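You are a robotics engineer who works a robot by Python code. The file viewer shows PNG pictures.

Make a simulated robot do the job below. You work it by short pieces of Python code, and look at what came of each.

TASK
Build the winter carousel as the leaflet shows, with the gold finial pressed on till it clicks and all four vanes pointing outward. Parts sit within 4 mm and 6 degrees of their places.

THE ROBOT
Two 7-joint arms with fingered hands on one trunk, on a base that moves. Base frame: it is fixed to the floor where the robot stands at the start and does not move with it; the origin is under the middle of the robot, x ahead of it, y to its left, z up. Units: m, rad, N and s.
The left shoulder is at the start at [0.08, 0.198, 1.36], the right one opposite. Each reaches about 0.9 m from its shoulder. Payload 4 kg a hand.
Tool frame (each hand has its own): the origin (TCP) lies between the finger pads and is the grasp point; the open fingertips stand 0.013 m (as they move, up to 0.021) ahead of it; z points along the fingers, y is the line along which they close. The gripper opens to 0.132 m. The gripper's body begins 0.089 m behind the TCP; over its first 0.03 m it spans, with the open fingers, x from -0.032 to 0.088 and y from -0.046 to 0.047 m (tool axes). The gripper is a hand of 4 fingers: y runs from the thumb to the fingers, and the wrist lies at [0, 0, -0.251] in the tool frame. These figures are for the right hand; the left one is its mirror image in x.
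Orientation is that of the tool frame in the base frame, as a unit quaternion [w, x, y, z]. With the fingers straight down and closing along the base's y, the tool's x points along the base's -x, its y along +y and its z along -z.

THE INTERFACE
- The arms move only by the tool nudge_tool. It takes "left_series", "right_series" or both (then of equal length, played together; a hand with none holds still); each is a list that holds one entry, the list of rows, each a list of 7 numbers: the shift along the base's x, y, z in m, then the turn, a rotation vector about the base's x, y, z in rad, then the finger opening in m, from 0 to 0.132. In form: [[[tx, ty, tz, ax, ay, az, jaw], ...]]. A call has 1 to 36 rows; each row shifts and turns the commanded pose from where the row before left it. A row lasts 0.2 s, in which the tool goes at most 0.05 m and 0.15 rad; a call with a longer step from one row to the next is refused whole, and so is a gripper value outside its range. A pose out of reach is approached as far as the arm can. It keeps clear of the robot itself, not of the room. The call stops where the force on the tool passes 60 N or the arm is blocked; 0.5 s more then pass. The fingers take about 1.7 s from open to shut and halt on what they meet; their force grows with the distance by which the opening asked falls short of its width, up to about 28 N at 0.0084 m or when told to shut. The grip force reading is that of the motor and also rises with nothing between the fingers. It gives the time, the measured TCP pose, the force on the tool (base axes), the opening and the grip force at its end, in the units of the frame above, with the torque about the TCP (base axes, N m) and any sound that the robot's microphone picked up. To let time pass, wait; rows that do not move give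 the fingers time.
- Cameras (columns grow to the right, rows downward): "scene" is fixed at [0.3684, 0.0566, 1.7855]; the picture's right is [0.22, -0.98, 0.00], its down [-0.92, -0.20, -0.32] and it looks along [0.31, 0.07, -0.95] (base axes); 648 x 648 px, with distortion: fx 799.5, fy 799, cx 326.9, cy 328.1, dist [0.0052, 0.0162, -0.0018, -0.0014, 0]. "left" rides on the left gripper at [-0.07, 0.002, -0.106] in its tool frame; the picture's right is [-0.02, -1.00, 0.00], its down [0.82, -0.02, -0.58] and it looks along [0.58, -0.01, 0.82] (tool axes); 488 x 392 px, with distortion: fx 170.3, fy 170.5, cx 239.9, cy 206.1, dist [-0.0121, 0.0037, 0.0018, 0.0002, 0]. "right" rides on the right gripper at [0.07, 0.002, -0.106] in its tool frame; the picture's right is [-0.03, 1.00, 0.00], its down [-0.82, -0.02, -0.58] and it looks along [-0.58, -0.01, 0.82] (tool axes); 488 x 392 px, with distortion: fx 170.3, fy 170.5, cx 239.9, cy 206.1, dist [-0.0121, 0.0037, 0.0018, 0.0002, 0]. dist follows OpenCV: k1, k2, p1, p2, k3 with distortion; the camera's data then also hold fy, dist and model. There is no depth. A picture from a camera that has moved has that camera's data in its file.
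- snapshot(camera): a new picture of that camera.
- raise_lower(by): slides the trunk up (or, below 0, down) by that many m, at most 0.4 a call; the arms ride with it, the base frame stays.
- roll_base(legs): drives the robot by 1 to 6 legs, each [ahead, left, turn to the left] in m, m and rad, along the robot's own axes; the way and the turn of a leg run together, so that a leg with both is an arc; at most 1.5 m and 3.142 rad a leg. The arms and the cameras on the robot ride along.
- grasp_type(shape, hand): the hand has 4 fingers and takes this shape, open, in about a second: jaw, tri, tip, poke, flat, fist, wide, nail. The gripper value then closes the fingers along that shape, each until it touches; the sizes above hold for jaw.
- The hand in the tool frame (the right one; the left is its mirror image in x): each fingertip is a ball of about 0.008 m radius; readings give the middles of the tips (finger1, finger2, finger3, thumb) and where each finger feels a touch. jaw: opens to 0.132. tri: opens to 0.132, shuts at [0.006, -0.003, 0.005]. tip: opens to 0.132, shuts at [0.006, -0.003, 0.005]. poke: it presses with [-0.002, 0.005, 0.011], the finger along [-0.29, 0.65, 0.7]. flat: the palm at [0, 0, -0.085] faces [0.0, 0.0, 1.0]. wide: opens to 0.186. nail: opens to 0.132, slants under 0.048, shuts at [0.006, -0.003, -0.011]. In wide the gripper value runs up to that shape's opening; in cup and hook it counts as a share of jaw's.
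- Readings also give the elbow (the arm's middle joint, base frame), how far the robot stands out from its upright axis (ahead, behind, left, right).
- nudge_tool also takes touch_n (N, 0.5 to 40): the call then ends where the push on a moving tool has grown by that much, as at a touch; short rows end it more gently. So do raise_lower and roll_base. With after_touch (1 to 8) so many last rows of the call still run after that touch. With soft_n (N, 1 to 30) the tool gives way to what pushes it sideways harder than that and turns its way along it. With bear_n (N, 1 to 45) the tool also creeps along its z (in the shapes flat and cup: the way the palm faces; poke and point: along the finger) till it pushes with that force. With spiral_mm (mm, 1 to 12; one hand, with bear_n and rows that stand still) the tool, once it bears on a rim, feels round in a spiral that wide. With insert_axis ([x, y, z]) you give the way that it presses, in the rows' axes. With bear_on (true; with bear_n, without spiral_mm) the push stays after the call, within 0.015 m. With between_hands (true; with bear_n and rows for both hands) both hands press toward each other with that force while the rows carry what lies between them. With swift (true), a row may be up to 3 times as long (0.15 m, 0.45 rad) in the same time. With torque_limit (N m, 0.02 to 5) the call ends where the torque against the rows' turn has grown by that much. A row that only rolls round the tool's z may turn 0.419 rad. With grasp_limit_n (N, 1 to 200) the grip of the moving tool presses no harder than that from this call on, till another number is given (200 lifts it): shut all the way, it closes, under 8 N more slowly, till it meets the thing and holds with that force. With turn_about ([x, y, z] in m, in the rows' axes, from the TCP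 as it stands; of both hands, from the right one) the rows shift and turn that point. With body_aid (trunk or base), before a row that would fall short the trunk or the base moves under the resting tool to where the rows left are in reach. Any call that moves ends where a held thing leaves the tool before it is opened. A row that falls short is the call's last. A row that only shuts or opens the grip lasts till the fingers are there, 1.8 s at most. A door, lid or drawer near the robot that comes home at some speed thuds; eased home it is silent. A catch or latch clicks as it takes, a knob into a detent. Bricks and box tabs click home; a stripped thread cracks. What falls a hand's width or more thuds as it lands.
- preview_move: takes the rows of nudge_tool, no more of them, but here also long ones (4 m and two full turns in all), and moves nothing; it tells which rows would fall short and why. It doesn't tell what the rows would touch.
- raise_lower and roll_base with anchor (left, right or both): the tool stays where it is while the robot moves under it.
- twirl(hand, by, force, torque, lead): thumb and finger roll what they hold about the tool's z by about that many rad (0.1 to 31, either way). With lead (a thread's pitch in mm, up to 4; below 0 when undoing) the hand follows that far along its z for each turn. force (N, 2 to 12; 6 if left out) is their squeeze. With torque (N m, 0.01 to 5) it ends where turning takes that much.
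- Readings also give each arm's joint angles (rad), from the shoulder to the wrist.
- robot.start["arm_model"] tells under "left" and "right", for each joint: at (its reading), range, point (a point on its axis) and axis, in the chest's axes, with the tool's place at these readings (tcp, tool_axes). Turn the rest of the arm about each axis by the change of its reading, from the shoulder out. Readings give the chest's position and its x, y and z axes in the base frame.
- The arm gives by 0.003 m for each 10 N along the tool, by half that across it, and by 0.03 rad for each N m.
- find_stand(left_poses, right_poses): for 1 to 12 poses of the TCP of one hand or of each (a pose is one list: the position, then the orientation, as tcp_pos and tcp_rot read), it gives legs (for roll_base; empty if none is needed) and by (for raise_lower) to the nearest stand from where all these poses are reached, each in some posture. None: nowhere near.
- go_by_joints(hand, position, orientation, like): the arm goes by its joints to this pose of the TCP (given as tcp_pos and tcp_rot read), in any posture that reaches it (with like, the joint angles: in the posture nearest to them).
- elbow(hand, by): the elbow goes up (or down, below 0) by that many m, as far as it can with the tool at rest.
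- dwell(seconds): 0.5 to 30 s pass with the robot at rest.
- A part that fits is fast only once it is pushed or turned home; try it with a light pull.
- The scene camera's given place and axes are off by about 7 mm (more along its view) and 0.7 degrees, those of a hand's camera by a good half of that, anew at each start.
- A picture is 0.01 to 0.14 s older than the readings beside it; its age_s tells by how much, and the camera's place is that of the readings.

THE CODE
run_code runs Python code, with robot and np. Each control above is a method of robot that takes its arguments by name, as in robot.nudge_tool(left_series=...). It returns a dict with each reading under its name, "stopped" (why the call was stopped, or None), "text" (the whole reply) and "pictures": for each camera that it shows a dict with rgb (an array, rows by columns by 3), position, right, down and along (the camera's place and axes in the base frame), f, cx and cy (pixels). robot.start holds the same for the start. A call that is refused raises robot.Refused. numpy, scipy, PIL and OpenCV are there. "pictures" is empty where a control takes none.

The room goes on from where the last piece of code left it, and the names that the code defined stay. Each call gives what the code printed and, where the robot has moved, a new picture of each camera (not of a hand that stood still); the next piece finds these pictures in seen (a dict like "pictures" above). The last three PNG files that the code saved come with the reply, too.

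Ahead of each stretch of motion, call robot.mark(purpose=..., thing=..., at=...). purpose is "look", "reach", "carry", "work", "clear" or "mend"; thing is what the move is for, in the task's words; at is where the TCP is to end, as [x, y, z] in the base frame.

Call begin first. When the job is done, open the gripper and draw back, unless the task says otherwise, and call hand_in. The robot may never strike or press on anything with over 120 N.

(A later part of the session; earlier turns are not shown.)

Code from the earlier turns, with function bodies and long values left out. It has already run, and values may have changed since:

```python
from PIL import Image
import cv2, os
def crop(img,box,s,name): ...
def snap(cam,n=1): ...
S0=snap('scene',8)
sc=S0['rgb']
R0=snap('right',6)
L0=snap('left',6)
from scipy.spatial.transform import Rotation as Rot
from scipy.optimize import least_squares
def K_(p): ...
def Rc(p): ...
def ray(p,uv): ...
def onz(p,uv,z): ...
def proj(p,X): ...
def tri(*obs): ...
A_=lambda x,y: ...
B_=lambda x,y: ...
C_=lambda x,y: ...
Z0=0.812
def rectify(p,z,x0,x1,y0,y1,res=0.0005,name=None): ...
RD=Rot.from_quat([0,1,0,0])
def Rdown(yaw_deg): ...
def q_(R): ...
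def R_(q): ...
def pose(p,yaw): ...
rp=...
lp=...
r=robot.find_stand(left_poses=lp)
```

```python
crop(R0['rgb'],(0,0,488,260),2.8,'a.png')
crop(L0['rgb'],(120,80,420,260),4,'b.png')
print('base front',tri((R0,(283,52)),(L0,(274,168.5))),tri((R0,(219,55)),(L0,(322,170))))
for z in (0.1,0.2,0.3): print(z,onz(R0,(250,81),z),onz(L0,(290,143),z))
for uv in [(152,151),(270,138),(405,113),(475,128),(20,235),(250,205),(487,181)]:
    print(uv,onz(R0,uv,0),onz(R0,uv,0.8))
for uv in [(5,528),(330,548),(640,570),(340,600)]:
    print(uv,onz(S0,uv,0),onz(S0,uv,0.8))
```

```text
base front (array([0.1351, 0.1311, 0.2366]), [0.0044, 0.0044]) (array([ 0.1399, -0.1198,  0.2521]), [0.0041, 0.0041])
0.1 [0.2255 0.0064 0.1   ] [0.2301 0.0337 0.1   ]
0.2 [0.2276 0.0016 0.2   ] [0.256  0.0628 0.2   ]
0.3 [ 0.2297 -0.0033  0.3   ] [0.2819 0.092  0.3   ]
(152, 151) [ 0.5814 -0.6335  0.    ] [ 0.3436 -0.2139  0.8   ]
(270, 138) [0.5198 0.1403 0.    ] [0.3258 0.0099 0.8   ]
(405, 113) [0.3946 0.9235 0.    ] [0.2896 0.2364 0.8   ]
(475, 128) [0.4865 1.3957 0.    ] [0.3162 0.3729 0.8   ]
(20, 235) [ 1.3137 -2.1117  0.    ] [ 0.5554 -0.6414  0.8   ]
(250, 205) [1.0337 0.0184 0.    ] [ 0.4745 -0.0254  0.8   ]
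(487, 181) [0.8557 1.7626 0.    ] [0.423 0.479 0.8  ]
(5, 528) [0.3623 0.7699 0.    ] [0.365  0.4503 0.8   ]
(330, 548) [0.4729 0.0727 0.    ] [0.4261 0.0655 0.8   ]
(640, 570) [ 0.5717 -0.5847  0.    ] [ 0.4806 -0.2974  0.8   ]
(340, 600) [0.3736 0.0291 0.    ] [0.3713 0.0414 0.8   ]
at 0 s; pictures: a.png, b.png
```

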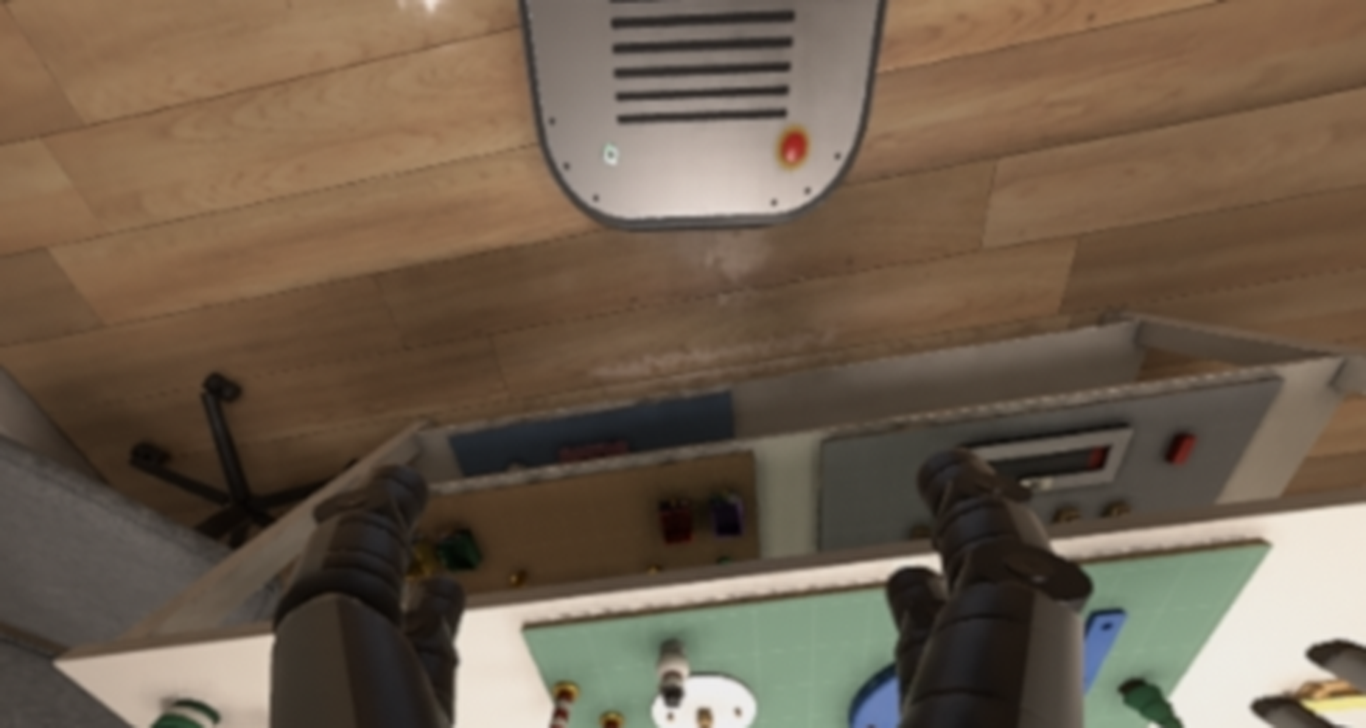

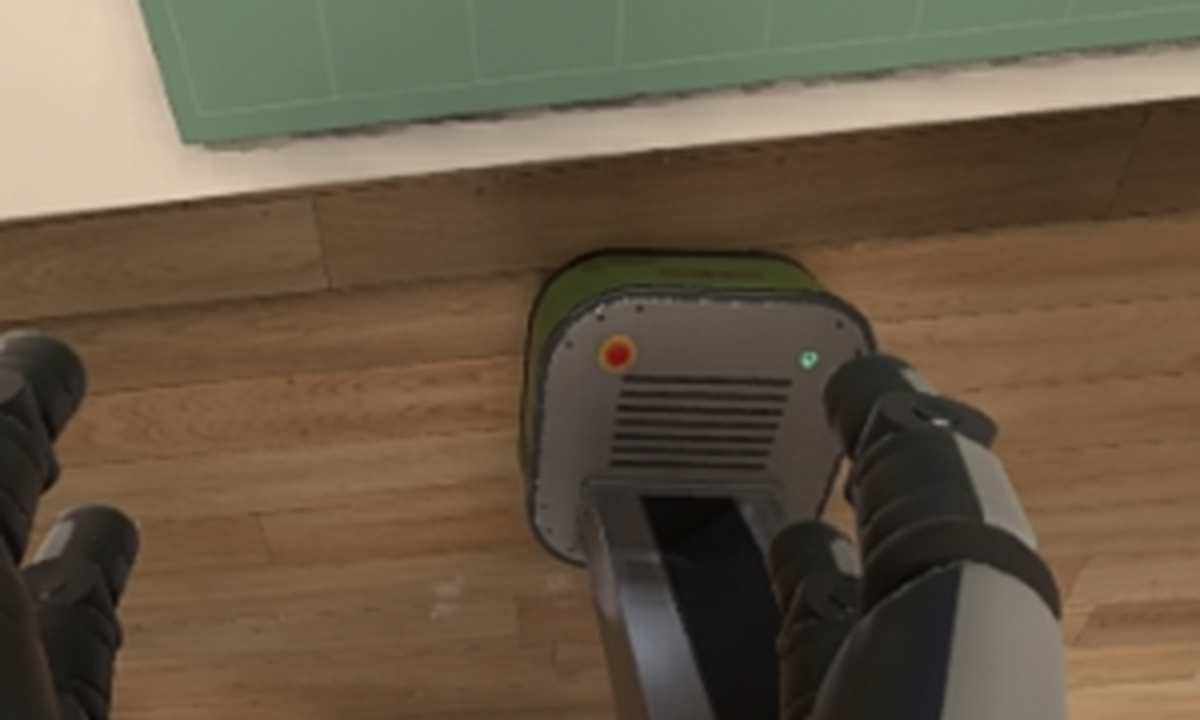

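```python
AM=robot.start['arm_model']
def fk(hand,q,allpts=False):
    m=AM[hand]; R=np.eye(3); t=np.zeros(3); pts=[]
    for i in range(7):
        a=np.array(m['axis'][i],float);a/=np.linalg.norm(a);p=np.array(m['point'][i])
        pts.append(R@p+t)
        Ri=Rot.from_rotvec(a*(q[i]-m['at'][i])).as_matrix()
        t=t+R@(p-Ri@p); R=R@Ri
    T=np.array(m['tool_axes']).T
    if allpts: return R@np.array(m['tcp'])+t,R@T,np.array(pts)
    return R@np.array(m['tcp'])+t,R@T
def ik(hand,P,R,stand,q0):
    x,y,h,z=stand; Rz=Rot.from_euler('z',h).as_matrix()
    Pc=Rz.T@(np.array(P)-[x,y,z]); Rt=Rz.T@R.as_matrix()
    rg=np.array(AM[hand]['range'])
    q0=np.clip(q0,rg[:,0]+1e-3,rg[:,1]-1e-3)
    def f(q):
        p,r=fk(hand,q)
        return np.r_[(p-Pc)*100,Rot.from_matrix(r@Rt.T).as_rotvec()*20,(q-q0)*0.02]
    s=least_squares(f,q0,bounds=(rg[:,0],rg[:,1]),max_nfev=60)
    return s.x,np.linalg.norm(s.fun[:3])*10,np.linalg.norm(s.fun[3:6])/20
RP=[((0.62,-0.02,0.90),8),((0.62,0.215,0.93),-82),((0.54,-0.05,0.85),8),((0.59,0.21,0.87),-82),((0.614,0.285,0.93),8),((0.614,0.285,1.08),8),((0.595,-0.156,0.9),8),
    ((0.7175,-0.117,0.845),8),((0.64,0.217,1.0),8),((0.62,0.232,1.0),98),((0.62,0.2,1.0),-82),((0.605,0.213,1.0),-172)]
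LP=[((0.594,0.40,0.84),8),((0.579,0.335,0.82),8),((0.71,0.365,0.825),8),((0.755,0.153,0.84),8),((0.62,0.215,1.03),98),((0.62,0.215,1.03),-82),((0.655,0.22,0.86),8)]
for stand in [(0.16,0.10,0.13,1.36),(0.16,0.10,0.13,1.26)]:
    print(stand)
    for hand,PP in (('right',RP),('left',LP)):
        for P,yaw in PP:
            q0=np.array(AM[hand]['at']); q0[6]+=(-1 if hand=='right' else 1)*np.radians(yaw-8)
            q,e,er=ik(hand,P,Rdown(yaw),stand,q0)
            print(hand,P,yaw,q.round(2),round(e,1),round(er,3))
```

```text
(0.16, 0.1, 0.13, 1.36)
right (0.62, -0.02, 0.9) 8 [-0.05 -0.48  1.18  1.13  2.29  2.32  0.76] 0.0 0.0
right (0.62, 0.215, 0.93) -82 [-0.57  0.03  0.93  0.9   2.24  2.38  2.81] 0.0 0.0
right (0.54, -0.05, 0.85) 8 [ 0.   -0.8   1.15  1.35  2.42  2.1   0.84] 0.0 0.0
right (0.59, 0.21, 0.87) -82 [-0.61 -0.08  0.89  0.94  2.38  2.17  2.98] 0.0 0.0
right (0.614, 0.285, 0.93) 8 [-0.68  0.26  0.76  0.79  2.31  2.29  1.41] 0.0 0.0
right (0.614, 0.285, 1.08) 8 [-0.68  0.32  1.14  0.59  1.85  2.86  0.95] 0.0 0.0
right (0.595, -0.156, 0.9) 8 [ 0.34 -0.62  1.28  1.16  2.31  2.29  0.39] 0.0 0.0
right (0.7175, -0.117, 0.845) 8 [ 0.2  -0.01  0.85  0.81  2.46  2.03  0.69] 0.0 0.0
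right (0.64, 0.217, 1.0) 8 [-0.55  0.13  1.02  0.84  2.03  2.65  1.  ] 0.0 0.0
right (0.62, 0.232, 1.0) 98 [-0.6   0.11  1.04  0.86  2.02  2.67 -0.54] 0.0 0.0
right (0.62, 0.2, 1.0) -82 [-0.55 -0.01  1.13  0.89  1.99  2.71  2.52] 0.0 0.0
right (0.605, 0.213, 1.0) -172 [-0.41 -0.02  1.09  0.98  1.88  2.86  3.  ] 74.3 0.829
left (0.594, 0.4, 0.84) 8 [ 0.11 -0.33  1.07  0.91  0.68 -2.03  2.15] 0.0 0.0
left (0.579, 0.335, 0.82) 8 [-0.05 -0.43  1.08  0.95  0.64 -1.96  2.27] 0.0 0.0
left (0.71, 0.365, 0.825) 8 [-0.01  0.25  0.68  0.59  0.58 -1.85  2.18] 0.0 0.0
left (0.755, 0.153, 0.84) 8 [-0.4   0.68  0.33  0.42  0.52 -1.71  2.51] 0.0 0.0
left (0.62, 0.215, 1.03) 98 [ 0.04 -1.15  1.66  1.21  0.9  -1.45  3.  ] 73.6 0.825
left (0.62, 0.215, 1.03) -82 [-0.35 -0.3   1.65  0.61  1.04 -2.57  1.4 ] 0.0 0.0
left (0.655, 0.22, 0.86) 8 [-0.32 -0.07  1.    0.73  0.68 -2.03  2.58] 0.0 0.0
(0.16, 0.1, 0.13, 1.26)
right (0.62, -0.02, 0.9) 8 [-0.05 -0.56  1.55  1.02  2.01  2.68  0.48] 0.0 0.0
right (0.62, 0.215, 0.93) -82 [-0.57  0.05  1.2   0.8   1.89  2.81  2.45] 0.0 0.0
right (0.54, -0.05, 0.85) 8 [ 0.   -0.91  1.41  1.43  2.15  2.51  0.57] 0.0 0.0
right (0.59, 0.21, 0.87) -82 [-0.61 -0.09  1.09  0.97  2.07  2.61  2.66] 0.0 0.0
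right (0.614, 0.285, 0.93) 8 [-0.68  0.3   0.95  0.78  1.97  2.73  1.07] 0.0 0.0
right (0.614, 0.285, 1.08) 8 [-0.68  0.54  1.46  0.06  1.85  2.86  0.95] 0.0 0.0
right (0.595, -0.156, 0.9) 8 [ 0.34 -0.73  1.66  1.05  2.07  2.61  0.15] 0.0 0.0
right (0.7175, -0.117, 0.845) 8 [ 0.2  -0.06  1.1   0.84  2.23  2.4   0.45] 0.0 0.0
right (0.64, 0.217, 1.0) 8 [-0.55  0.19  1.43  0.44  1.84  2.86  0.81] 0.0 0.0
right (0.62, 0.232, 1.0) 98 [-0.6   0.15  1.47  0.43  1.85  2.86 -0.71] 0.0 0.0
right (0.62, 0.2, 1.0) -82 [-0.55  0.03  1.6   0.42  1.84  2.86  2.38] 0.0 0.0
right (0.605, 0.213, 1.0) -172 [-0.41 -0.01  1.66  0.4   1.88  2.86  3.  ] 74.1 0.829
left (0.594, 0.4, 0.84) 8 [ 0.11 -0.4   1.33  0.94  0.91 -2.39  2.37] 0.0 0.0
left (0.579, 0.335, 0.82) 8 [-0.05 -0.52  1.34  1.01  0.85 -2.32  2.48] 0.0 0.0
left (0.71, 0.365, 0.825) 8 [-0.01  0.17  0.95  0.65  0.78 -2.2   2.37] 0.0 0.0
left (0.755, 0.153, 0.84) 8 [-0.4   0.54  0.67  0.48  0.71 -2.08  2.69] 0.0 0.0
left (0.62, 0.215, 1.03) 98 [ 0.06 -1.15  1.66  1.44  0.95 -1.59  3.  ] 88.7 0.964
left (0.62, 0.215, 1.03) -82 [-0.35 -0.19  1.66  0.71  1.3  -2.86  1.66] 31.2 0.113
left (0.655, 0.22, 0.86) 8 [-0.32 -0.12  1.28  0.7   0.89 -2.36  2.79] 0.0 0.0
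at 0 s; pictures: none, as the robot has not moved
```

```python
from scipy.ndimage import gaussian_filter, map_coordinates, median_filter
def matXY(mat,u,v):
    x,y,a=mat[:3]; c,s=np.cos(a),np.sin(a)
    return x+c*u-s*v, y+s*u+c*v
mat0=[0.5168,-0.1883,np.radians(8.05),Z0]
us=np.arange(-0.01,0.33,0.0005); vs=np.arange(-0.01,0.63,0.0005)
U,V=np.meshgrid(us,vs,indexing='ij'); X,Y=matXY(mat0,U,V)
uv=proj(S0,np.stack([X.ravel(),Y.ravel(),np.full(X.size,Z0)],1)).reshape(X.shape+(2,)).astype(np.float32)
im=cv2.remap(S0['rgb'],uv[...,0],uv[...,1],cv2.INTER_CUBIC).astype(float)
g=im.mean(2); hp=g-median_filter(g,15)
green=(im[...,1]>im[...,0]+10)&(im[...,1]>im[...,2]+10)&(g>80)
hp=np.clip(hp,-15,15)*green
Image.fromarray(np.clip(128+hp*9,0,255).astype(np.uint8)[::-1,::-1]).save('a.png')
from scipy.signal import find_peaks
pu=hp.sum(1)/np.maximum(green.sum(1),50); pv=hp.sum(0)/np.maximum(green.sum(0),50)
print(us[find_peaks(pu,height=2,distance=10)[0]]); print(vs[find_peaks(pv,height=2,distance=10)[0]])
```

```text
[0.0015 0.009  0.059  0.1085 0.158  0.2075 0.257  0.306 ]
[0.009  0.059  0.1085 0.1585 0.2085 0.258  0.308  0.3575 0.4075 0.457  0.5075 0.557  0.606 ]
at 0 s; pictures: a.png
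```

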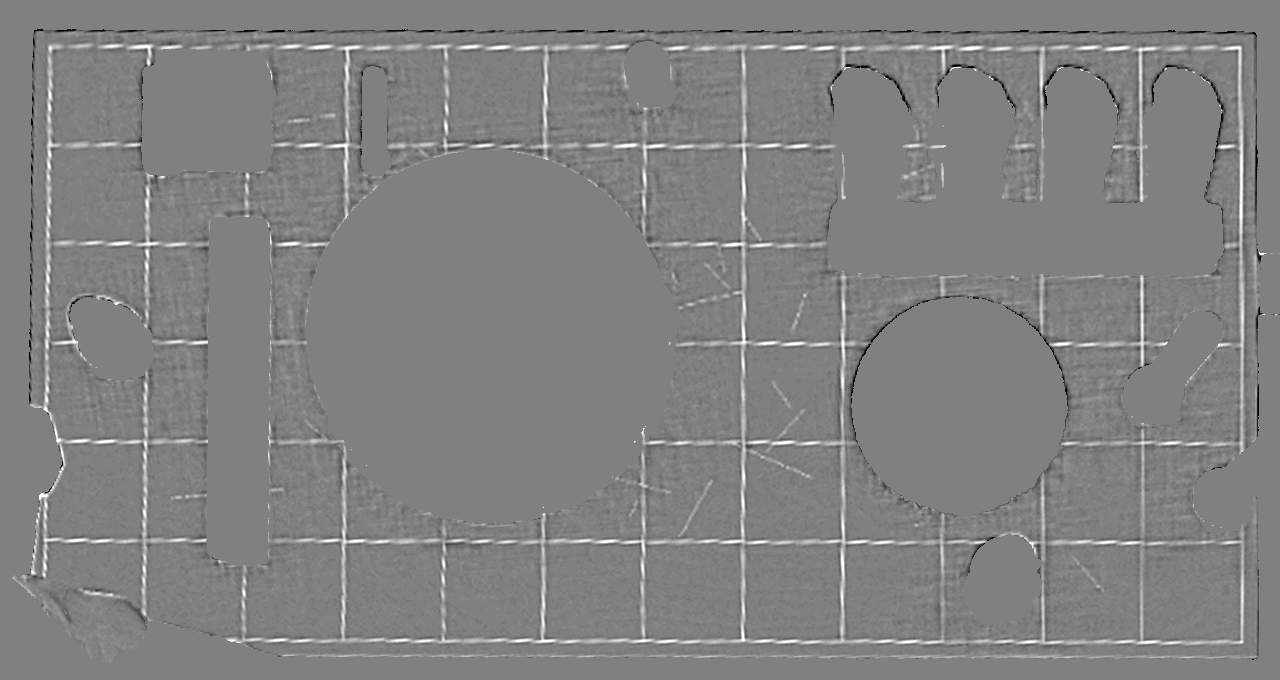

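```python
# ---------- calibration machinery ----------
MOUNT={}
def tcp_of(r,hand): return np.array(r[hand+'_tcp_pos'],float),R_(r[hand+'_tcp_rot']).as_matrix()
CAL=dict(mat=np.array([*matXY(mat0,0.009,0.009),np.radians(8.05),0.812]),scene=np.zeros(6),left=np.zeros(6),right=np.zeros(6),sp=np.array([0.05,0.05]))
def corr(p,cal=None,extra=None):
    """picture with the calibrated pose"""
    cal=cal or CAL
    d=cal[p['cam']]; R=p['R0']; o=p['o0']
    o=o+R@d[:3]; R=R@Rot.from_rotvec(d[3:]).as_matrix()
    if extra is not None:
        o=o+extra[:3]; R=Rot.from_rotvec(extra[3:]).as_matrix()@R
    q=dict(p); q['position']=o; q['right'],q['down'],q['along']=R.T; return q
def tag(p,cam):
    p['cam']=cam; p['R0']=Rc(p); p['o0']=np.array(p['position'],float); return p
def snap(cam,n=4):
    acc=None
    for i in range(n):
        r=robot.snapshot(camera=cam); p=r['pictures'][cam]
        acc=p['rgb'].astype(float) if acc is None else acc+p['rgb']
    p=dict(p); p['f32']=(acc/n).astype(np.float32); p['rgb']=(acc/n).round().astype(np.uint8)
    return tag(p,cam)
for p,c in ((S0,'scene'),(R0,'right'),(L0,'left')): tag(p,c); p['f32']=p['rgb'].astype(np.float32)
def M2W(uvz,mat=None):
    mat=CAL['mat'] if mat is None else mat
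    uvz=np.atleast_2d(np.array(uvz,float)); x,y=matXY(mat,uvz[:,0],uvz[:,1])
    o=np.stack([x,y,mat[3]+uvz[:,2]],1); return o[0] if len(o)==1 else o
def W2M(P):
    m=CAL['mat']; P=np.array(P,float); c,s=np.cos(m[2]),np.sin(m[2]); dx,dy=P[...,0]-m[0],P[...,1]-m[1]
    return np.stack([c*dx+s*dy,-s*dx+c*dy,P[...,2]-m[3]],-1)
def norm_uv(p,uv): return cv2.undistortPoints(np.array(uv,float).reshape(-1,1,2),K_(p),np.array(p['dist'],float))[:,0]
def ridges(pc,w=3.0,step=0.004,thr=1.5):
    img=pc['f32']; g=gaussian_filter(img.mean(2),0.6); H,W=g.shape; sp=CAL['sp']
    out=[]
    for ax in (0,1):
        for k in range(7 if ax==0 else 13):
            t=np.arange(0.002,0.6 if ax==0 else 0.3,step); t=t[np.abs((t+0.025)%0.05-0.025)>0.003]
            P=np.zeros((len(t),3)); P[:,ax]=k*sp[ax]; P[:,1-ax]=t
            P2=P.copy(); P2[:,1-ax]+=0.001
            Pw=M2W(P); Xc=(Pw-pc['position'])@Rc(pc)
            ok=(Xc[:,2]>0.03)&(np.abs(Xc[:,0]/Xc[:,2])<1.6)&(np.abs(Xc[:,1]/Xc[:,2])<1.3)
            if ok.sum()<2: continue
            a=proj(pc,Pw[ok]); b=proj(pc,M2W(P2[ok])); d=b-a; L=np.linalg.norm(d,axis=1); d/=L[:,None]; n=np.stack([-d[:,1],d[:,0]],1)
            s=np.arange(-w-3,w+3.01,0.25)
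            for ai,di,ni,Li in zip(a,d,n,L):
                if not(8<ai[0]<W-8 and 8<ai[1]<H-8): continue
                hl=max(1,Li*step*500)
                pts=ai+s[:,None,None]*ni+np.linspace(-hl,hl,5)[None,:,None]*di
                col=img[np.clip(pts[...,1].round().astype(int),0,H-1),np.clip(pts[...,0].round().astype(int),0,W-1)]
                if not((col[...,1]>col[...,0]*1.04)&(col[...,1]>col[...,2]*1.04)&(col[...,1]>55)).all(): continue
                pr=map_coordinates(g,[pts[...,1],pts[...,0]],order=1,mode='nearest').mean(1)
                rr=pr[10:-10]-0.5*(pr[:-20]+pr[20:]); i=rr.argmax()
                if i==0 or i==len(rr)-1 or rr[i]<thr: continue
                if min(pr[i+10]-pr[i],pr[i+10]-pr[i+20])<0.3*rr[i]: continue
                off=s[i+10]+0.25*0.5*(rr[i-1]-rr[i+1])/(rr[i-1]-2*rr[i]+rr[i+1]-1e-9)
                out.append([ax,k,*(ai+off*ni)])
    return np.array(out).reshape(-1,4)
def line_res(pc,rd,mat,sp,xn=None):
    xn=norm_uv(pc,rd[:,2:4]) if xn is None else xn
    ax=rd[:,0].astype(int); P=np.zeros((len(rd),3)); i=np.arange(len(rd)); P[i,ax]=rd[:,1]*sp[ax]; P2=P.copy(); P2[i,1-ax]=0.3
    R=np.array([pc['right'],pc['down'],pc['along']]).T
    a=(M2W(P,mat)-pc['position'])@R; b=(M2W(P2,mat)-pc['position'])@R; l=np.cross(a,b)
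    return pc['f']*(l[:,0]*xn[:,0]+l[:,1]*xn[:,1]+l[:,2])/np.hypot(l[:,0],l[:,1])
def fitpic(p,ws=(5,3,2),sig=(0.004,0.01),extra=None,verbose=True):
    e=np.zeros(6) if extra is None else extra.copy()
    for w in ws:
        rd=ridges(corr(p,extra=e),w)
        if len(rd)<10: print('few',len(rd)); break
        xn=norm_uv(p,rd[:,2:4])
        s=least_squares(lambda e:np.r_[line_res(corr(p,extra=e),rd,CAL['mat'],CAL['sp'],xn)/0.4,e[:3]/sig[0],e[3:]/sig[1]],e,loss='soft_l1',x_scale=1e-3); e=s.x
    res=line_res(corr(p,extra=e),rd,CAL['mat'],CAL['sp']) if len(rd)>1 else np.zeros(len(rd))
    p['rd']=rd[np.abs(res)<0.8]; p['e']=e
    if verbose: print(p['cam'],len(rd),len(p['rd']),'rms',res[np.abs(res)<0.8].std().round(3),'e mm',(e[:3]*1e3).round(2),'deg',np.degrees(e[3:]).round(2))
    return corr(p,extra=e)
for p in (S0,L0,R0):
    pc=fitpic(p,sig=(0.01,0.02))
    im=cv2.resize(p['rgb'],None,fx=2,fy=2,interpolation=cv2.INTER_CUBIC)
    for r in p['rd']: cv2.circle(im,(int(r[2]*2+1),int(r[3]*2+1)),1,(255,0,0),-1)
    Image.fromarray(im).save(p['cam']+'.png')
```

```text
scene 1012 1012 rms 0.228 e mm [-21.09  -4.76  -1.99] deg [ 0.3  -1.23  0.14]
left 138 138 rms 0.16 e mm [ 0.47 -3.56 -1.02] deg [-0.31  0.05  1.25]
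right 191 190 rms 0.268 e mm [-15.96  -5.79   5.12] deg [ 0.01 -0.44  0.92]
at 0 s; pictures: scene.png, left.png, right.png
```

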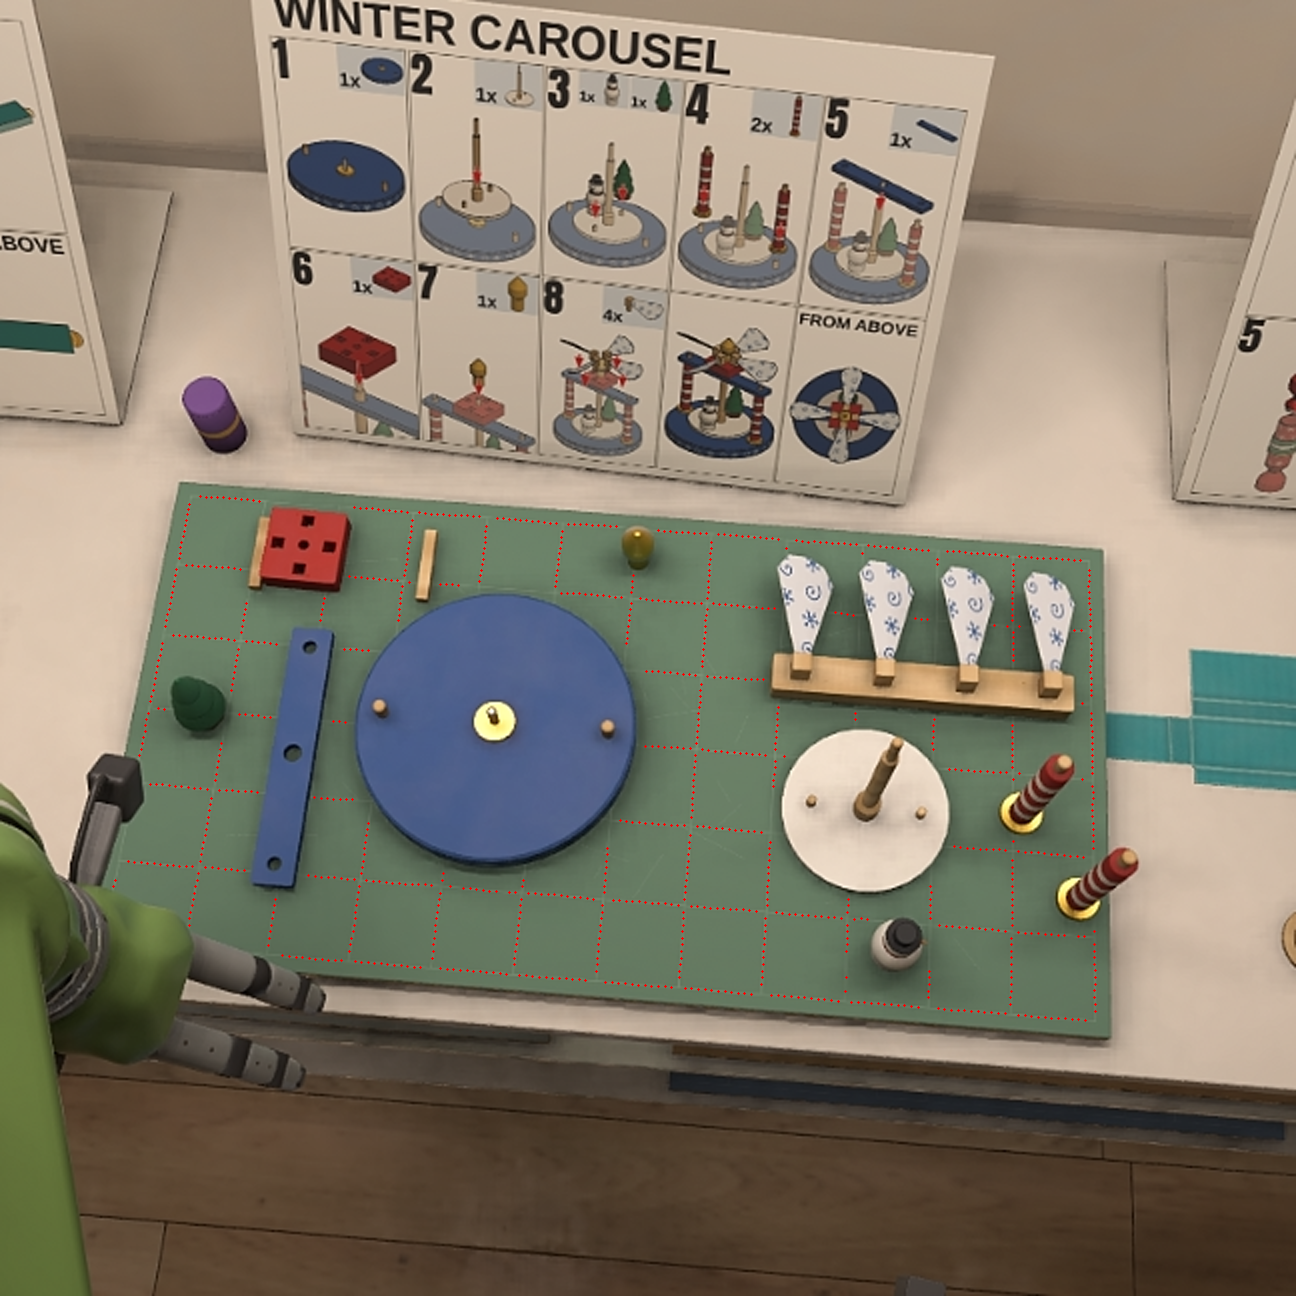

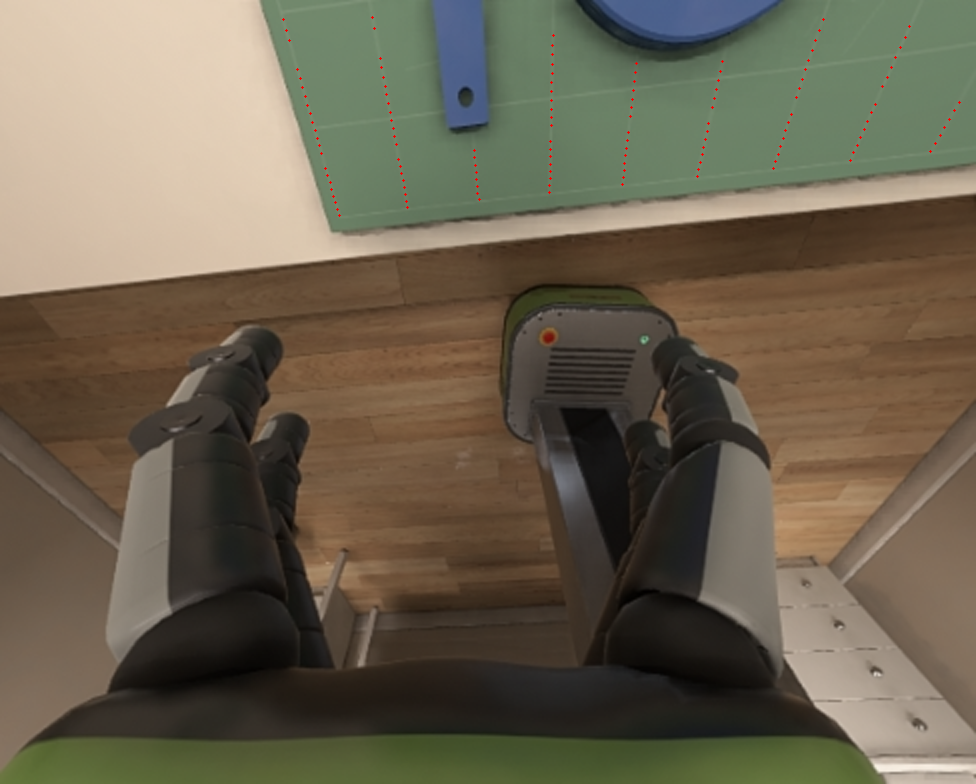

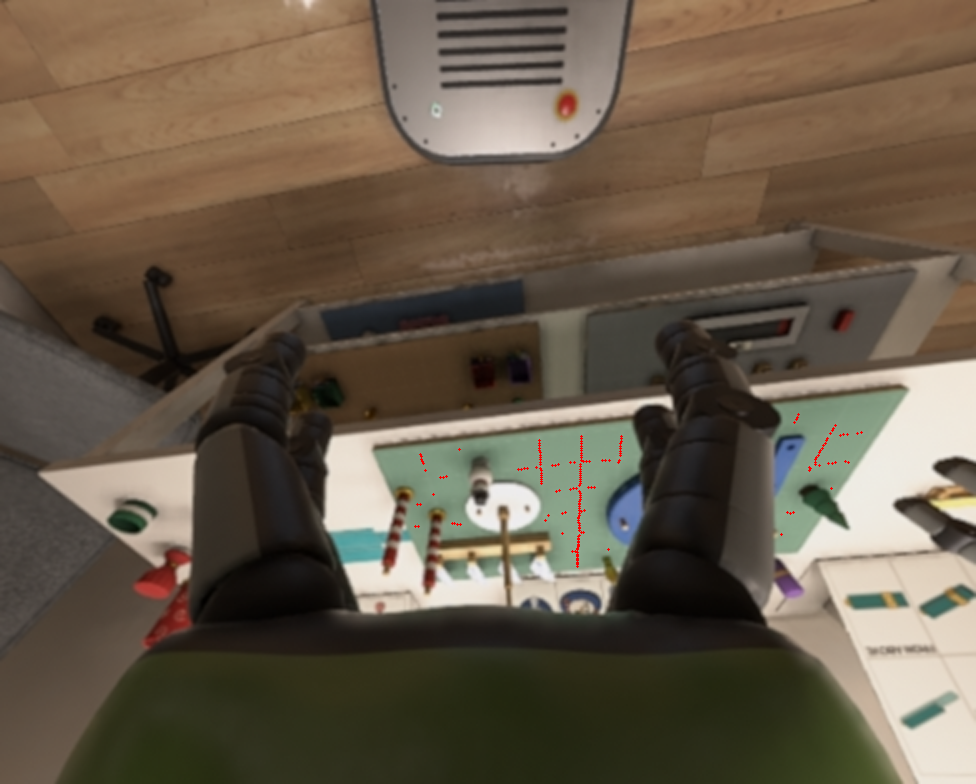

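```python
CAL['mat'][0]+=0.013; CAL['mat'][1]+=0.004
fitpic(S0,sig=(0.01,0.02),extra=np.r_[S0['e'][:3]+[0.013,0.004,0],S0['e'][3:]])
for p in (L0,R0): fitpic(p,sig=(0.01,0.02))
VIEWS=[S0,L0,R0]
EXTRA_RES=[]
def bundle(views=None,sp_sig=0.00005,pn=(0.0004,0.002),verbose=True):
    views=views or VIEWS
    hv=[p for p in views if p['cam']!='scene']
    xns=[norm_uv(p,p['rd'][:,2:4]) for p in views]
    def unpack(x): return dict(mat=x[:4],scene=x[4:10],left=x[10:16],right=x[16:22],sp=x[22:24]),x[24:].reshape(-1,6)
    def f(x):
        cal,E=unpack(x); out=[]; j=0
        for p,xn in zip(views,xns):
            e=None
            if p['cam']!='scene': e=E[j]; j+=1
            out.append(line_res(corr(p,cal,e),p['rd'],cal['mat'],cal['sp'],xn)/0.5)
        out+=[cal['scene'][:3]/0.005,cal['scene'][3:]/0.008,cal['left'][:3]/0.0025,cal['left'][3:]/0.005,cal['right'][:3]/0.0025,cal['right'][3:]/0.005,(cal['sp']-0.05)/sp_sig,(E[:,:3]/pn[0]).ravel(),(E[:,3:]/pn[1]).ravel()]
        for g in EXTRA_RES: out.append(g(cal))
        return np.concatenate(out)
    x0=np.r_[CAL['mat'],CAL['scene'],CAL['left'],CAL['right'],CAL['sp'],np.zeros(6*len(hv))]
    s=least_squares(f,x0,x_scale=1e-3,method='lm'); cal,E=unpack(s.x); CAL.update({k:v.copy() for k,v in cal.items()})
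    for p,e in zip(hv,E): p['e']=e.copy()
    for p in views:
        if p['cam']=='scene': p['e']=np.zeros(6)
    sd=np.sqrt(np.diag(np.linalg.inv(s.jac.T@s.jac)))
    if verbose:
        print('mat',CAL['mat'],np.degrees(CAL['mat'][2]).round(2),'sd',sd[:4],'sp',CAL['sp']*1e3)
        for c,i in (('scene',4),('left',10),('right',16)): print(c,(CAL[c][:3]*1e3).round(2),np.degrees(CAL[c][3:]).round(2),'sd',(sd[i:i+3]*1e3).round(2))
        if verbose>1:
            for p,e in zip(hv,E): print('  ',p['cam'],len(p['rd']),(e[:3]*1e3).round(2),np.degrees(e[3:]).round(2))
def C(p): return corr(p,extra=p.get('e'))
bundle(verbose=2)
# ---------- motion helpers ----------
ST=dict(robot.start)
CMD={h:[np.array(ST[h+'_tcp_pos'],float),R_(ST[h+'_tcp_rot']),0.132] for h in ('left','right')}
def upd(r,show=True,hands=('left','right')):
    ST.update({k:v for k,v in r.items() if k!='pictures'})
    if show:
        print('t',r.get('time'),'stopped',r.get('stopped'))
        for h in hands:
            if h+'_tcp_pos' in r:
                e=(R_(r[h+'_tcp_rot'])*RD.inv()).as_euler('zyx',degrees=True)
                print(' ',h,np.array(r[h+'_tcp_pos']),'ypr',e.round(2),'F',r[h+'_ft_force'],'T',r[h+'_wrist_torque'],'w',r[h+'_width'],'g',r[h+'_gripper_force'])
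        known=set(robot.start.keys())
        for l in r['text'].split('\n'):
            if l.split(':')[0] not in known and l.strip(): print('  |',l)
    return r
def cur(h): return np.array(ST[h+'_tcp_pos'],float),R_(ST[h+'_tcp_rot'])
```

```text
scene 1012 1012 rms 0.228 e mm [-8.11 -0.78 -2.  ] deg [ 0.3  -1.23  0.14]
left 300 300 rms 0.156 e mm [-3.26 -1.96 -0.97] deg [-0.3   0.07  1.22]
right 190 189 rms 0.268 e mm [-3.25 -1.73  4.98] deg [ 0.01 -0.47  0.91]
mat [ 0.5369 -0.1747  0.1267  0.8103] 7.26 sd [0.0021 0.0018 0.0033 0.0018] sp [49.9996 50.0056]
scene [-2.23  5.3   1.79] [1.23 0.19 0.62] sd [1.84 2.17 1.78]
left [ 1.86 -3.38  0.84] [ 0.04  0.41 -0.16] sd [1.77 1.83 1.83]
right [ 1.46  1.08 -3.51] [-0.32  0.1  -0.09] sd [1.78 1.89 1.78]
   left 300 [ 0.06 -0.05 -0.07] [-0.04 -0.01  0.06]
   right 189 [-0.03  0.04  0.09] [ 0.   -0.05  0.02]
at 0 s; pictures: none, as the robot has not moved
```

```python
robot.mark(purpose='reach',thing='white turntable with its shaft',at=[0.487,0.10,1.019])
r=upd(robot.roll_base(legs=[[0.175,0.095,0.127]]))
print(r['robot x, y, heading'],r['chest position'])
S1=snap('scene',4);R1=snap('right',4);L1=snap('left',4)
for p in (S1,R1,L1): fitpic(p)
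```

```text
t 2.2 stopped None
  left [0.5466 0.4801 0.9858] ypr [7.34 0.24 0.1 ] F [-0.1, -0.1, -0.8] T [-0.01, 0.0, -0.03] w 0.1318 g 0.0
  right [0.4905 0.1039 1.0183] ypr [ 7.34  0.22 -0.13] F [1.3, -0.4, 0.3] T [0.03, -0.03, 0.05] w 0.1317 g 0.0
[0.1705, 0.1053, 0.13] [0.1738, 0.1082, 1.3595]
scene 846 840 rms 0.226 e mm [-0.5  -0.19 -0.2 ] deg [ 0.01 -0.03 -0.  ]
right 245 245 rms 0.201 e mm [-0.16  2.3   0.32] deg [-0.2  -0.08 -0.04]
left 268 268 rms 0.209 e mm [1.23 0.25 0.96] deg [0.1  0.18 0.13]
at 2 s; pictures: scene, right, left
```

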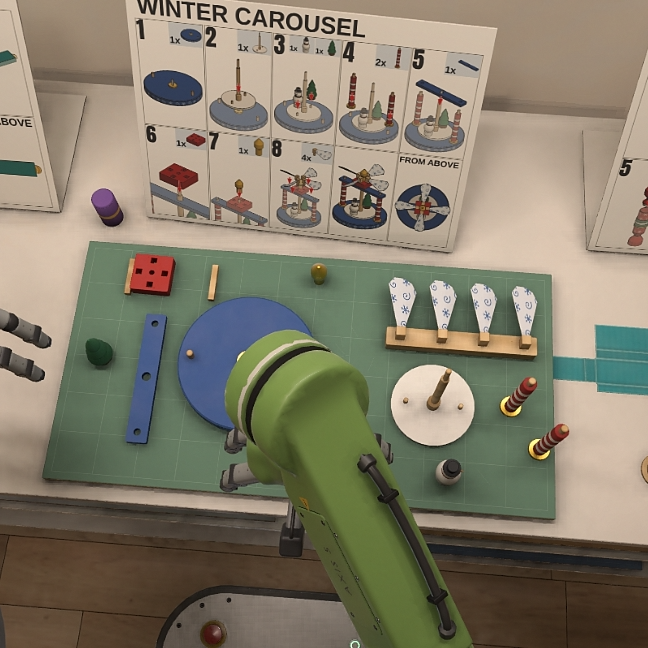

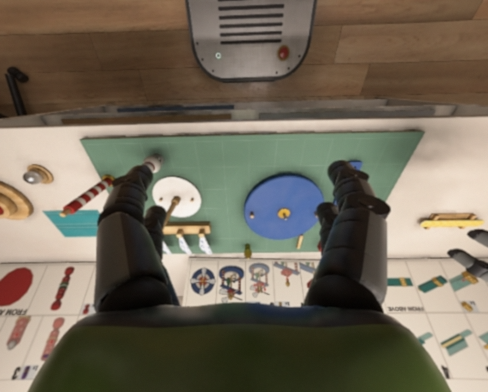

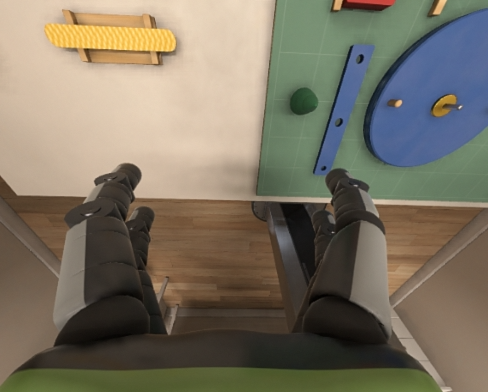

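```python
VIEWS+=[S1,R1,L1]; bundle(verbose=2)
def view(p,box,s,name,curves=(),pts=(),rot=False,grid=True,gain=1.0):
    """enlarged crop with pixel ticks and projected 3D curves"""
    x0,y0,x1,y1=[int(round(b)) for b in box]
    Mx=np.array([[s,0,(0.5-x0)*s-0.5],[0,s,(0.5-y0)*s-0.5]],float)
    im=cv2.warpAffine(p['f32']*gain,Mx,(int((x1-x0)*s),int((y1-y0)*s)),flags=cv2.INTER_CUBIC)
    im=np.ascontiguousarray(np.clip(im,0,255).astype(np.uint8)); pc=C(p)
    T=lambda uv:(np.atleast_2d(uv)*s+Mx[:,2])
    for cv_ in curves:
        cv2.polylines(im,[(T(proj(pc,cv_))*16).astype(np.int32)],False,(255,0,255),1,cv2.LINE_AA,4)
    for q in pts:
        q=np.array(q,float); a=T(proj(pc,q) if len(q)==3 else q)[0]
        cv2.drawMarker(im,(int(round(a[0])),int(round(a[1]))),(0,255,255),cv2.MARKER_CROSS,9,1)
    if grid:
        st=10 if s>=5 else 20
        for x in range((x0//st+1)*st,x1,st):
            a=int(T([x,0])[0,0]); cv2.line(im,(a,0),(a,8),(255,255,0),1); cv2.putText(im,str(x),(a-12,20),0,0.4,(255,255,0),1)
        for y in range((y0//st+1)*st,y1,st):
            a=int(T([0,y])[0,1]); cv2.line(im,(0,a),(8,a),(255,255,0),1); cv2.putText(im,str(y),(10,a+4),0,0.4,(255,255,0),1)
    Image.fromarray(im).save(name)
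    return im
def px(box,s,x,y): return ((x+0.5)/s-0.5+box[0],(y+0.5)/s-0.5+box[1])
def circ(c,r,n=73):
    a=np.linspace(0,2*np.pi,n); return np.array(c)+np.stack([r*np.cos(a),r*np.sin(a),0*a],1)
view(L1,(280,0,488,180),6,'a.png')
view(R1,(140,160,330,270),7,'b.png')
None
```

```text
mat [ 0.5369 -0.1757  0.1257  0.81  ] 7.2 sd [0.002  0.0017 0.0023 0.0017] sp [49.9886 49.9922]
scene [-1.21  5.74  2.26] [1.24 0.21 0.68] sd [1.71 1.93 1.74]
left [ 3.05 -4.4  -0.06] [-0.09  0.38 -0.2 ] sd [1.69 1.63 1.67]
right [ 1.75  1.3  -3.41] [-0.34 -0.02 -0.08] sd [1.63 1.75 1.71]
   left 300 [-0.03 -0.1  -0.33] [-0.07  0.02 -0.  ]
   right 189 [-0.14 -0.24  0.12] [ 0.02 -0.02 -0.02]
   right 245 [ 0.08  0.3  -0.03] [-0.03 -0.04  0.03]
   left 268 [0.12 0.04 0.27] [ 0.04 -0.    0.06]
at 2 s; pictures: a.png, b.png
```

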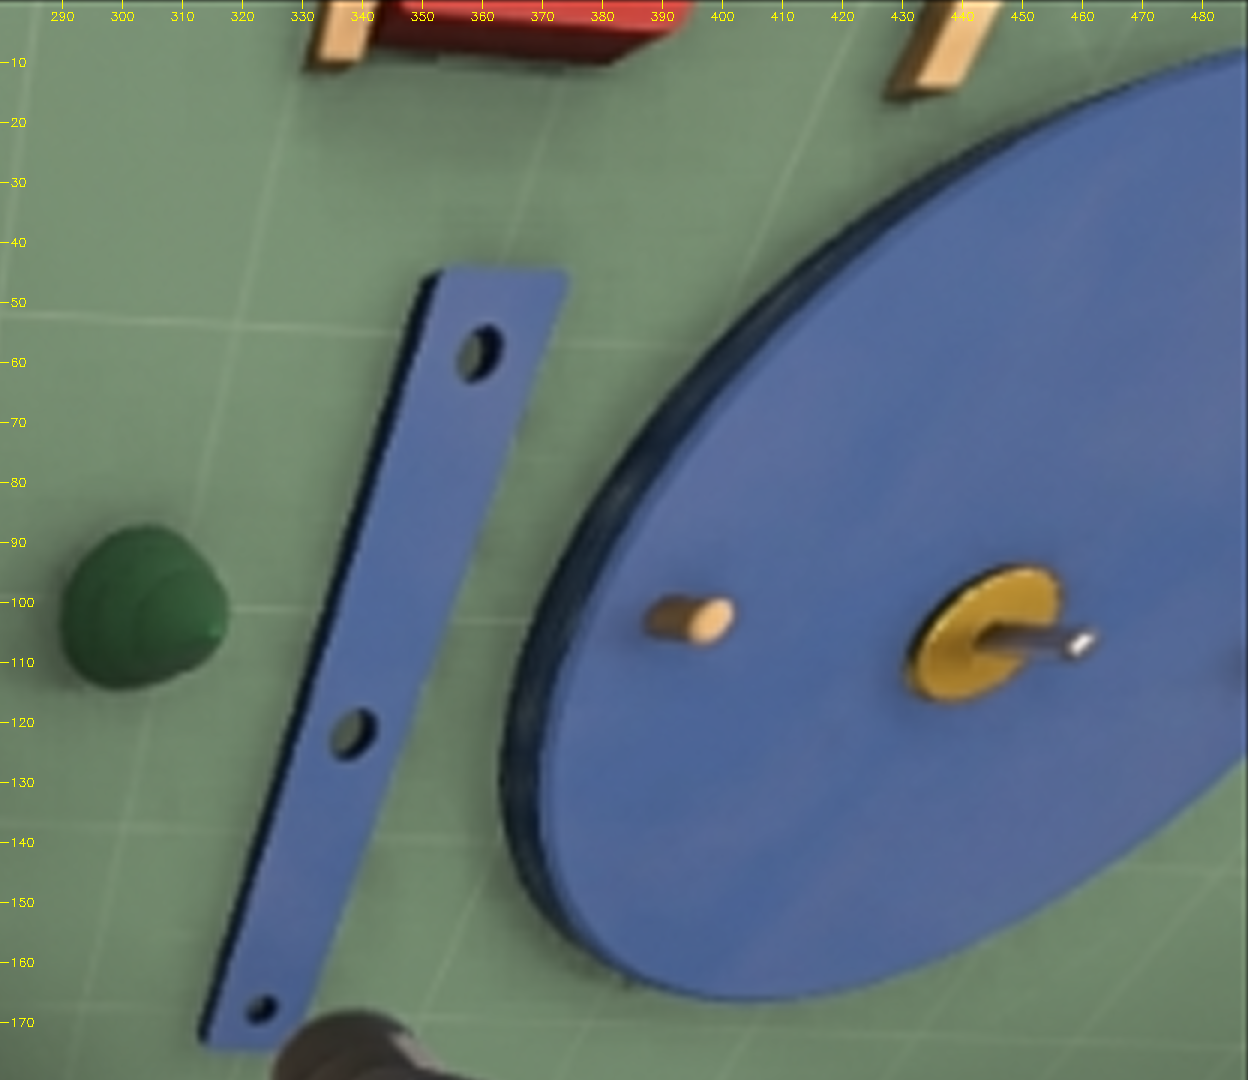

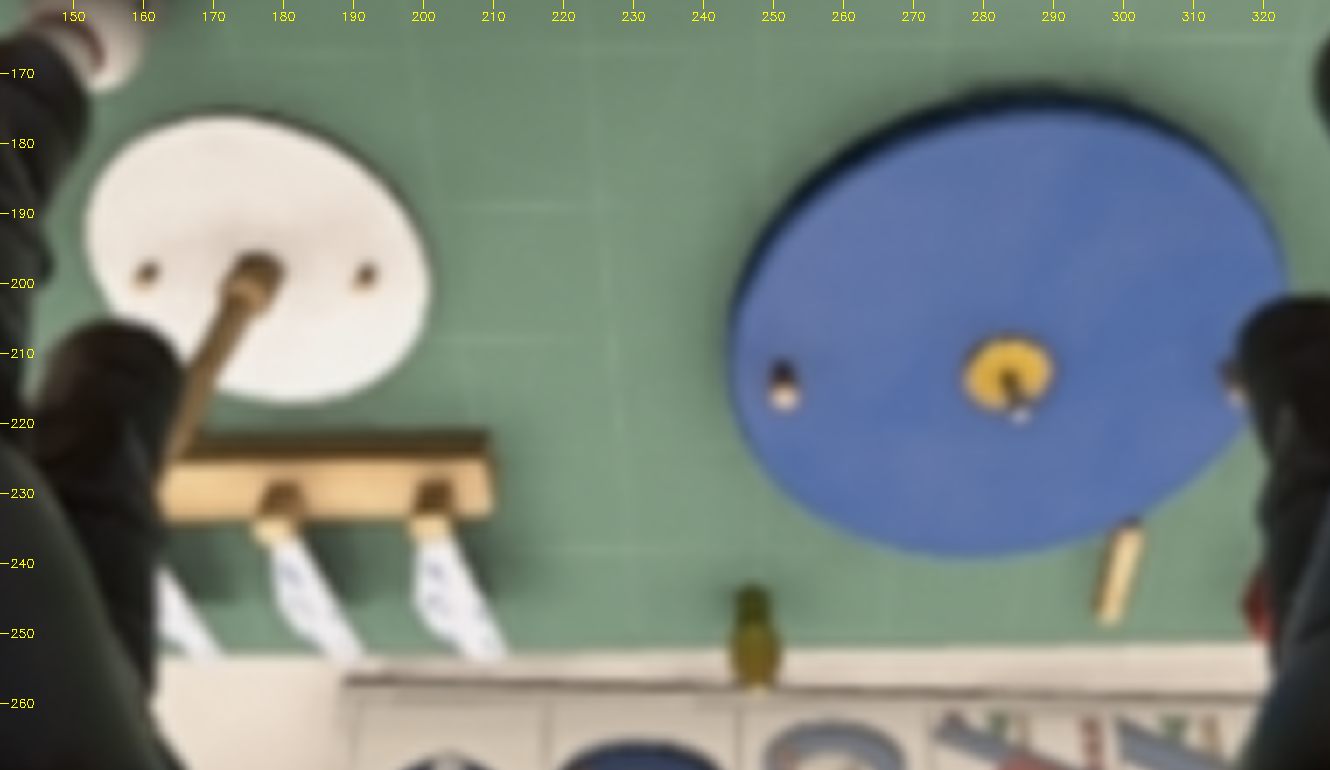

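```python
a_=lambda x,y:px((280,0),6,x,y); b_=lambda x,y:px((140,160),7,x,y)
D_=lambda x,y:(370+x/7-.5,180+y/7-.5)
def T(name,*obs):
    X,e=tri(*[(C(p),uv) for p,uv in obs]); print(name,X,'M',(W2M(X)*1e3).round(1),(np.array(e)*1e3).round(1)); return X
T('pin top',(S0,A_(791,543)),(L1,a_(1080,643)),(R1,b_(1019,414)))
T('washer',(S0,A_(798,565)),(L1,a_(988,634)),(R1,b_(1009,374)))
T('pegL',(S0,A_(538,530)),(L1,a_(711,621)))
T('pegR',(S0,A_(1052,577)),(R1,b_(784,397)),(R0,C_(996,443)))
T('h1',(S0,A_(381,398)),(L1,a_(480,353)))
T('h2',(S0,A_(343,636)),(L1,a_(354,734)))
T('h3',(S0,A_(302,885)),(L1,a_(262,1009)),(L0,(232.5,48)))
T('tree top',(S0,A_(96,470)),(L1,a_(216,628)),(R0,D_(384,594)))
T('hub corner',(S0,A_(271,240)),(L1,a_(398,8)))
T('hub corner',(S0,A_(443,257)),(L1,a_(680,32)))
T('stick',(S0,A_(635,288)),(L1,a_(938,87)))
T('post1 top',(S0,B_(812,605)),(R0,C_(305,680)))
T('post2 top',(S0,B_(971,841)),(R0,C_(160,604)))
T('post1 foot',(S0,B_(704,731)),(R0,C_(340,400)))
T('post2 foot',(S0,B_(845,945)),(R0,C_(226,328)))
T('disc',(S0,B_(314,726)),(R0,C_(572,374)))
T('shoulder',(S0,B_(378,595)),(R0,C_(588,655)))
T('snow top',(S0,B_(412,1030)),(R0,C_(493,355)))
T('dpeg',(S0,B_(178,698)),(R1,b_(364,284)))
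T('dpeg',(S0,B_(453,728)),(R1,b_(144,282)))
T('v1',(S0,B_(155,352)),(R1,b_(432,529)))
T('v2',(S0,B_(363,369)),(R1,b_(277,531)))
T('rack',(S0,B_(78,425)),(R1,b_(492,459)))
T('fin',(S0,A_(1119,146)),(R1,b_(759,690)))
# edge-based fitting of horizontal circles
def edge_pts(p,P3,w=2.5,thr=6,sig=0.7):
    pc=C(p); a=proj(pc,P3); d=np.gradient(a,axis=0); d/=np.linalg.norm(d,axis=1)[:,None]+1e-9; n=np.stack([-d[:,1],d[:,0]],1)
    img=gaussian_filter(p['f32'],(sig,sig,0)); H,W=img.shape[:2]; s=np.arange(-w-0.5,w+0.51,0.25); out=[]
    for i,(ai,ni) in enumerate(zip(a,n)):
        if not(3<ai[0]<W-4 and 3<ai[1]<H-4): continue
        q=ai+s[:,None]*ni
        pr=np.stack([map_coordinates(img[...,c],[q[:,1],q[:,0]],order=1,mode='nearest') for c in range(3)],1)
        g=np.linalg.norm(pr[4:]-pr[:-4],axis=1); j=g.argmax()
        if j==0 or j==len(g)-1 or g[j]<thr: continue
        off=s[j+2]+0.125*(g[j-1]-g[j+1])/(g[j-1]-2*g[j]+g[j+1]-1e-9)
        out.append([i,*(ai+off*ni),*ni])
    return np.array(out).reshape(-1,5)
def fit_model(model,x0,views,prior=None,ws=(3,2,1.5),thr=6,verbose=True):
    """model(x,pc)-> list of 3D polylines"""
    x=np.array(x0,float); x00=x.copy(); prior=np.full(len(x),0.02) if prior is None else np.array(prior,float)
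    pcs=[C(p) for p in views]
    for w in ws:
        E=[[edge_pts(p,c,w,thr) for c in model(x,pc)] for p,pc in zip(views,pcs)]
        def f(x):
            out=[]
            for pc,Ev in zip(pcs,E):
                for c,e in zip(model(x,pc),Ev):
                    if len(e): out.append(((np.atleast_2d(proj(pc,c[e[:,0].astype(int)]))-e[:,1:3])*e[:,3:5]).sum(1)/0.3)
            return np.concatenate(out+[(x-x00)/prior])
        s=least_squares(f,x,loss='cauchy',x_scale=1e-3); x=s.x
    r=s.fun[:-len(x)]*0.3
    if verbose: print('fit',x,'n',len(r),'inl',(np.abs(r)<0.6).sum(),'rms',r[np.abs(r)<0.6].std().round(2))
    return x
cm=lambda x,pc:[circ(x[:3],x[3],100)]
xd=fit_model(cm,[0.63,-0.018,0.816,0.053],[S0,R0,R1]); print(W2M(xd[:3]))
xw=fit_model(cm,[0.636,0.219,0.828,0.0135],[S0,L1,R1]); print(W2M(xw[:3]))
```

```text
pin top [0.6408 0.2168 0.8505] M [152.4 376.4  40.4] [0.3 0.1 0.3]
washer [0.6406 0.2171 0.8315] M [152.1 376.7  21.5] [0.1 0.4 0.4]
pegL [0.6327 0.2874 0.8421] M [153.1 447.5  32.1] [0. 0.]
pegR [0.6495 0.1464 0.8397] M [152.1 305.5  29.7] [0.5 0.7 0.5]
h1 [0.6686 0.3473 0.8188] M [196.3 502.4   8.7] [0. 0.]
h2 [0.5983 0.3382 0.8185] M [125.4 502.2   8.5] [0.1 0.1]
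h3 [0.5279 0.3292 0.8183] M [ 54.4 502.1   8.3] [0.2 0.1 0.2]
tree top [0.615  0.4014 0.8733] M [149.9 562.8  63.3] [2.1 0.7 1.5]
hub corner [0.7071 0.3899 0.8246] M [239.7 539.8  14.6] [0. 0.]
hub corner [0.7121 0.34   0.8248] M [238.5 489.7  14.7] [0.1 0.1]
stick [0.7162 0.2852 0.8179] M [235.7 434.9   7.8] [0.4 0.4]
post1 top [ 0.6546 -0.1155  0.9255] M [124.3  45.  115.5] [0.2 0.2]
post2 top [ 0.6086 -0.1564  0.924 ] M [ 73.6  10.1 114. ] [0.4 0.4]
post1 foot [ 0.656  -0.1161  0.8089] M [125.7  44.2  -1.1] [0.1 0.1]
post2 foot [ 0.6089 -0.1567  0.8102] M [73.9  9.9  0.2] [0.1 0.1]
disc [ 0.6361 -0.0197  0.8134] M [118.  142.4   3.4] [0.4 0.4]
shoulder [ 0.6366 -0.0201  0.9274] M [118.4 141.9 117.3] [0. 0.]
snow top [ 0.5538 -0.049   0.8718] M [ 32.6 123.6  61.7] [0.3 0.3]
dpeg [0.6337 0.0146 0.8225] M [119.9 176.7  12.5] [0.3 0.3]
dpeg [ 0.6399 -0.0531  0.8226] M [117.6 108.7  12.6] [0.2 0.2]
v1 [0.714  0.037  0.8452] M [202.4 188.8  35.2] [0.3 0.3]
v2 [ 0.7201 -0.0144  0.8456] M [201.9 137.   35.5] [0.3 0.3]
rack [0.6982 0.0531 0.8258] M [188.7 206.8  15.8] [1.3 1.3]
fin [0.7724 0.1541 0.8556] M [275.  297.7  45.5] [0.3 0.3]
fit [ 0.636  -0.0195  0.8168  0.0518] n 290 inl 282 rms 0.2
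[0.1179 0.1425 0.0068]
fit [0.6405 0.217  0.8316 0.0127] n 297 inl 282 rms 0.2
[0.1521 0.3767 0.0216]
at 2 s; pictures: none, as the robot has not moved
```

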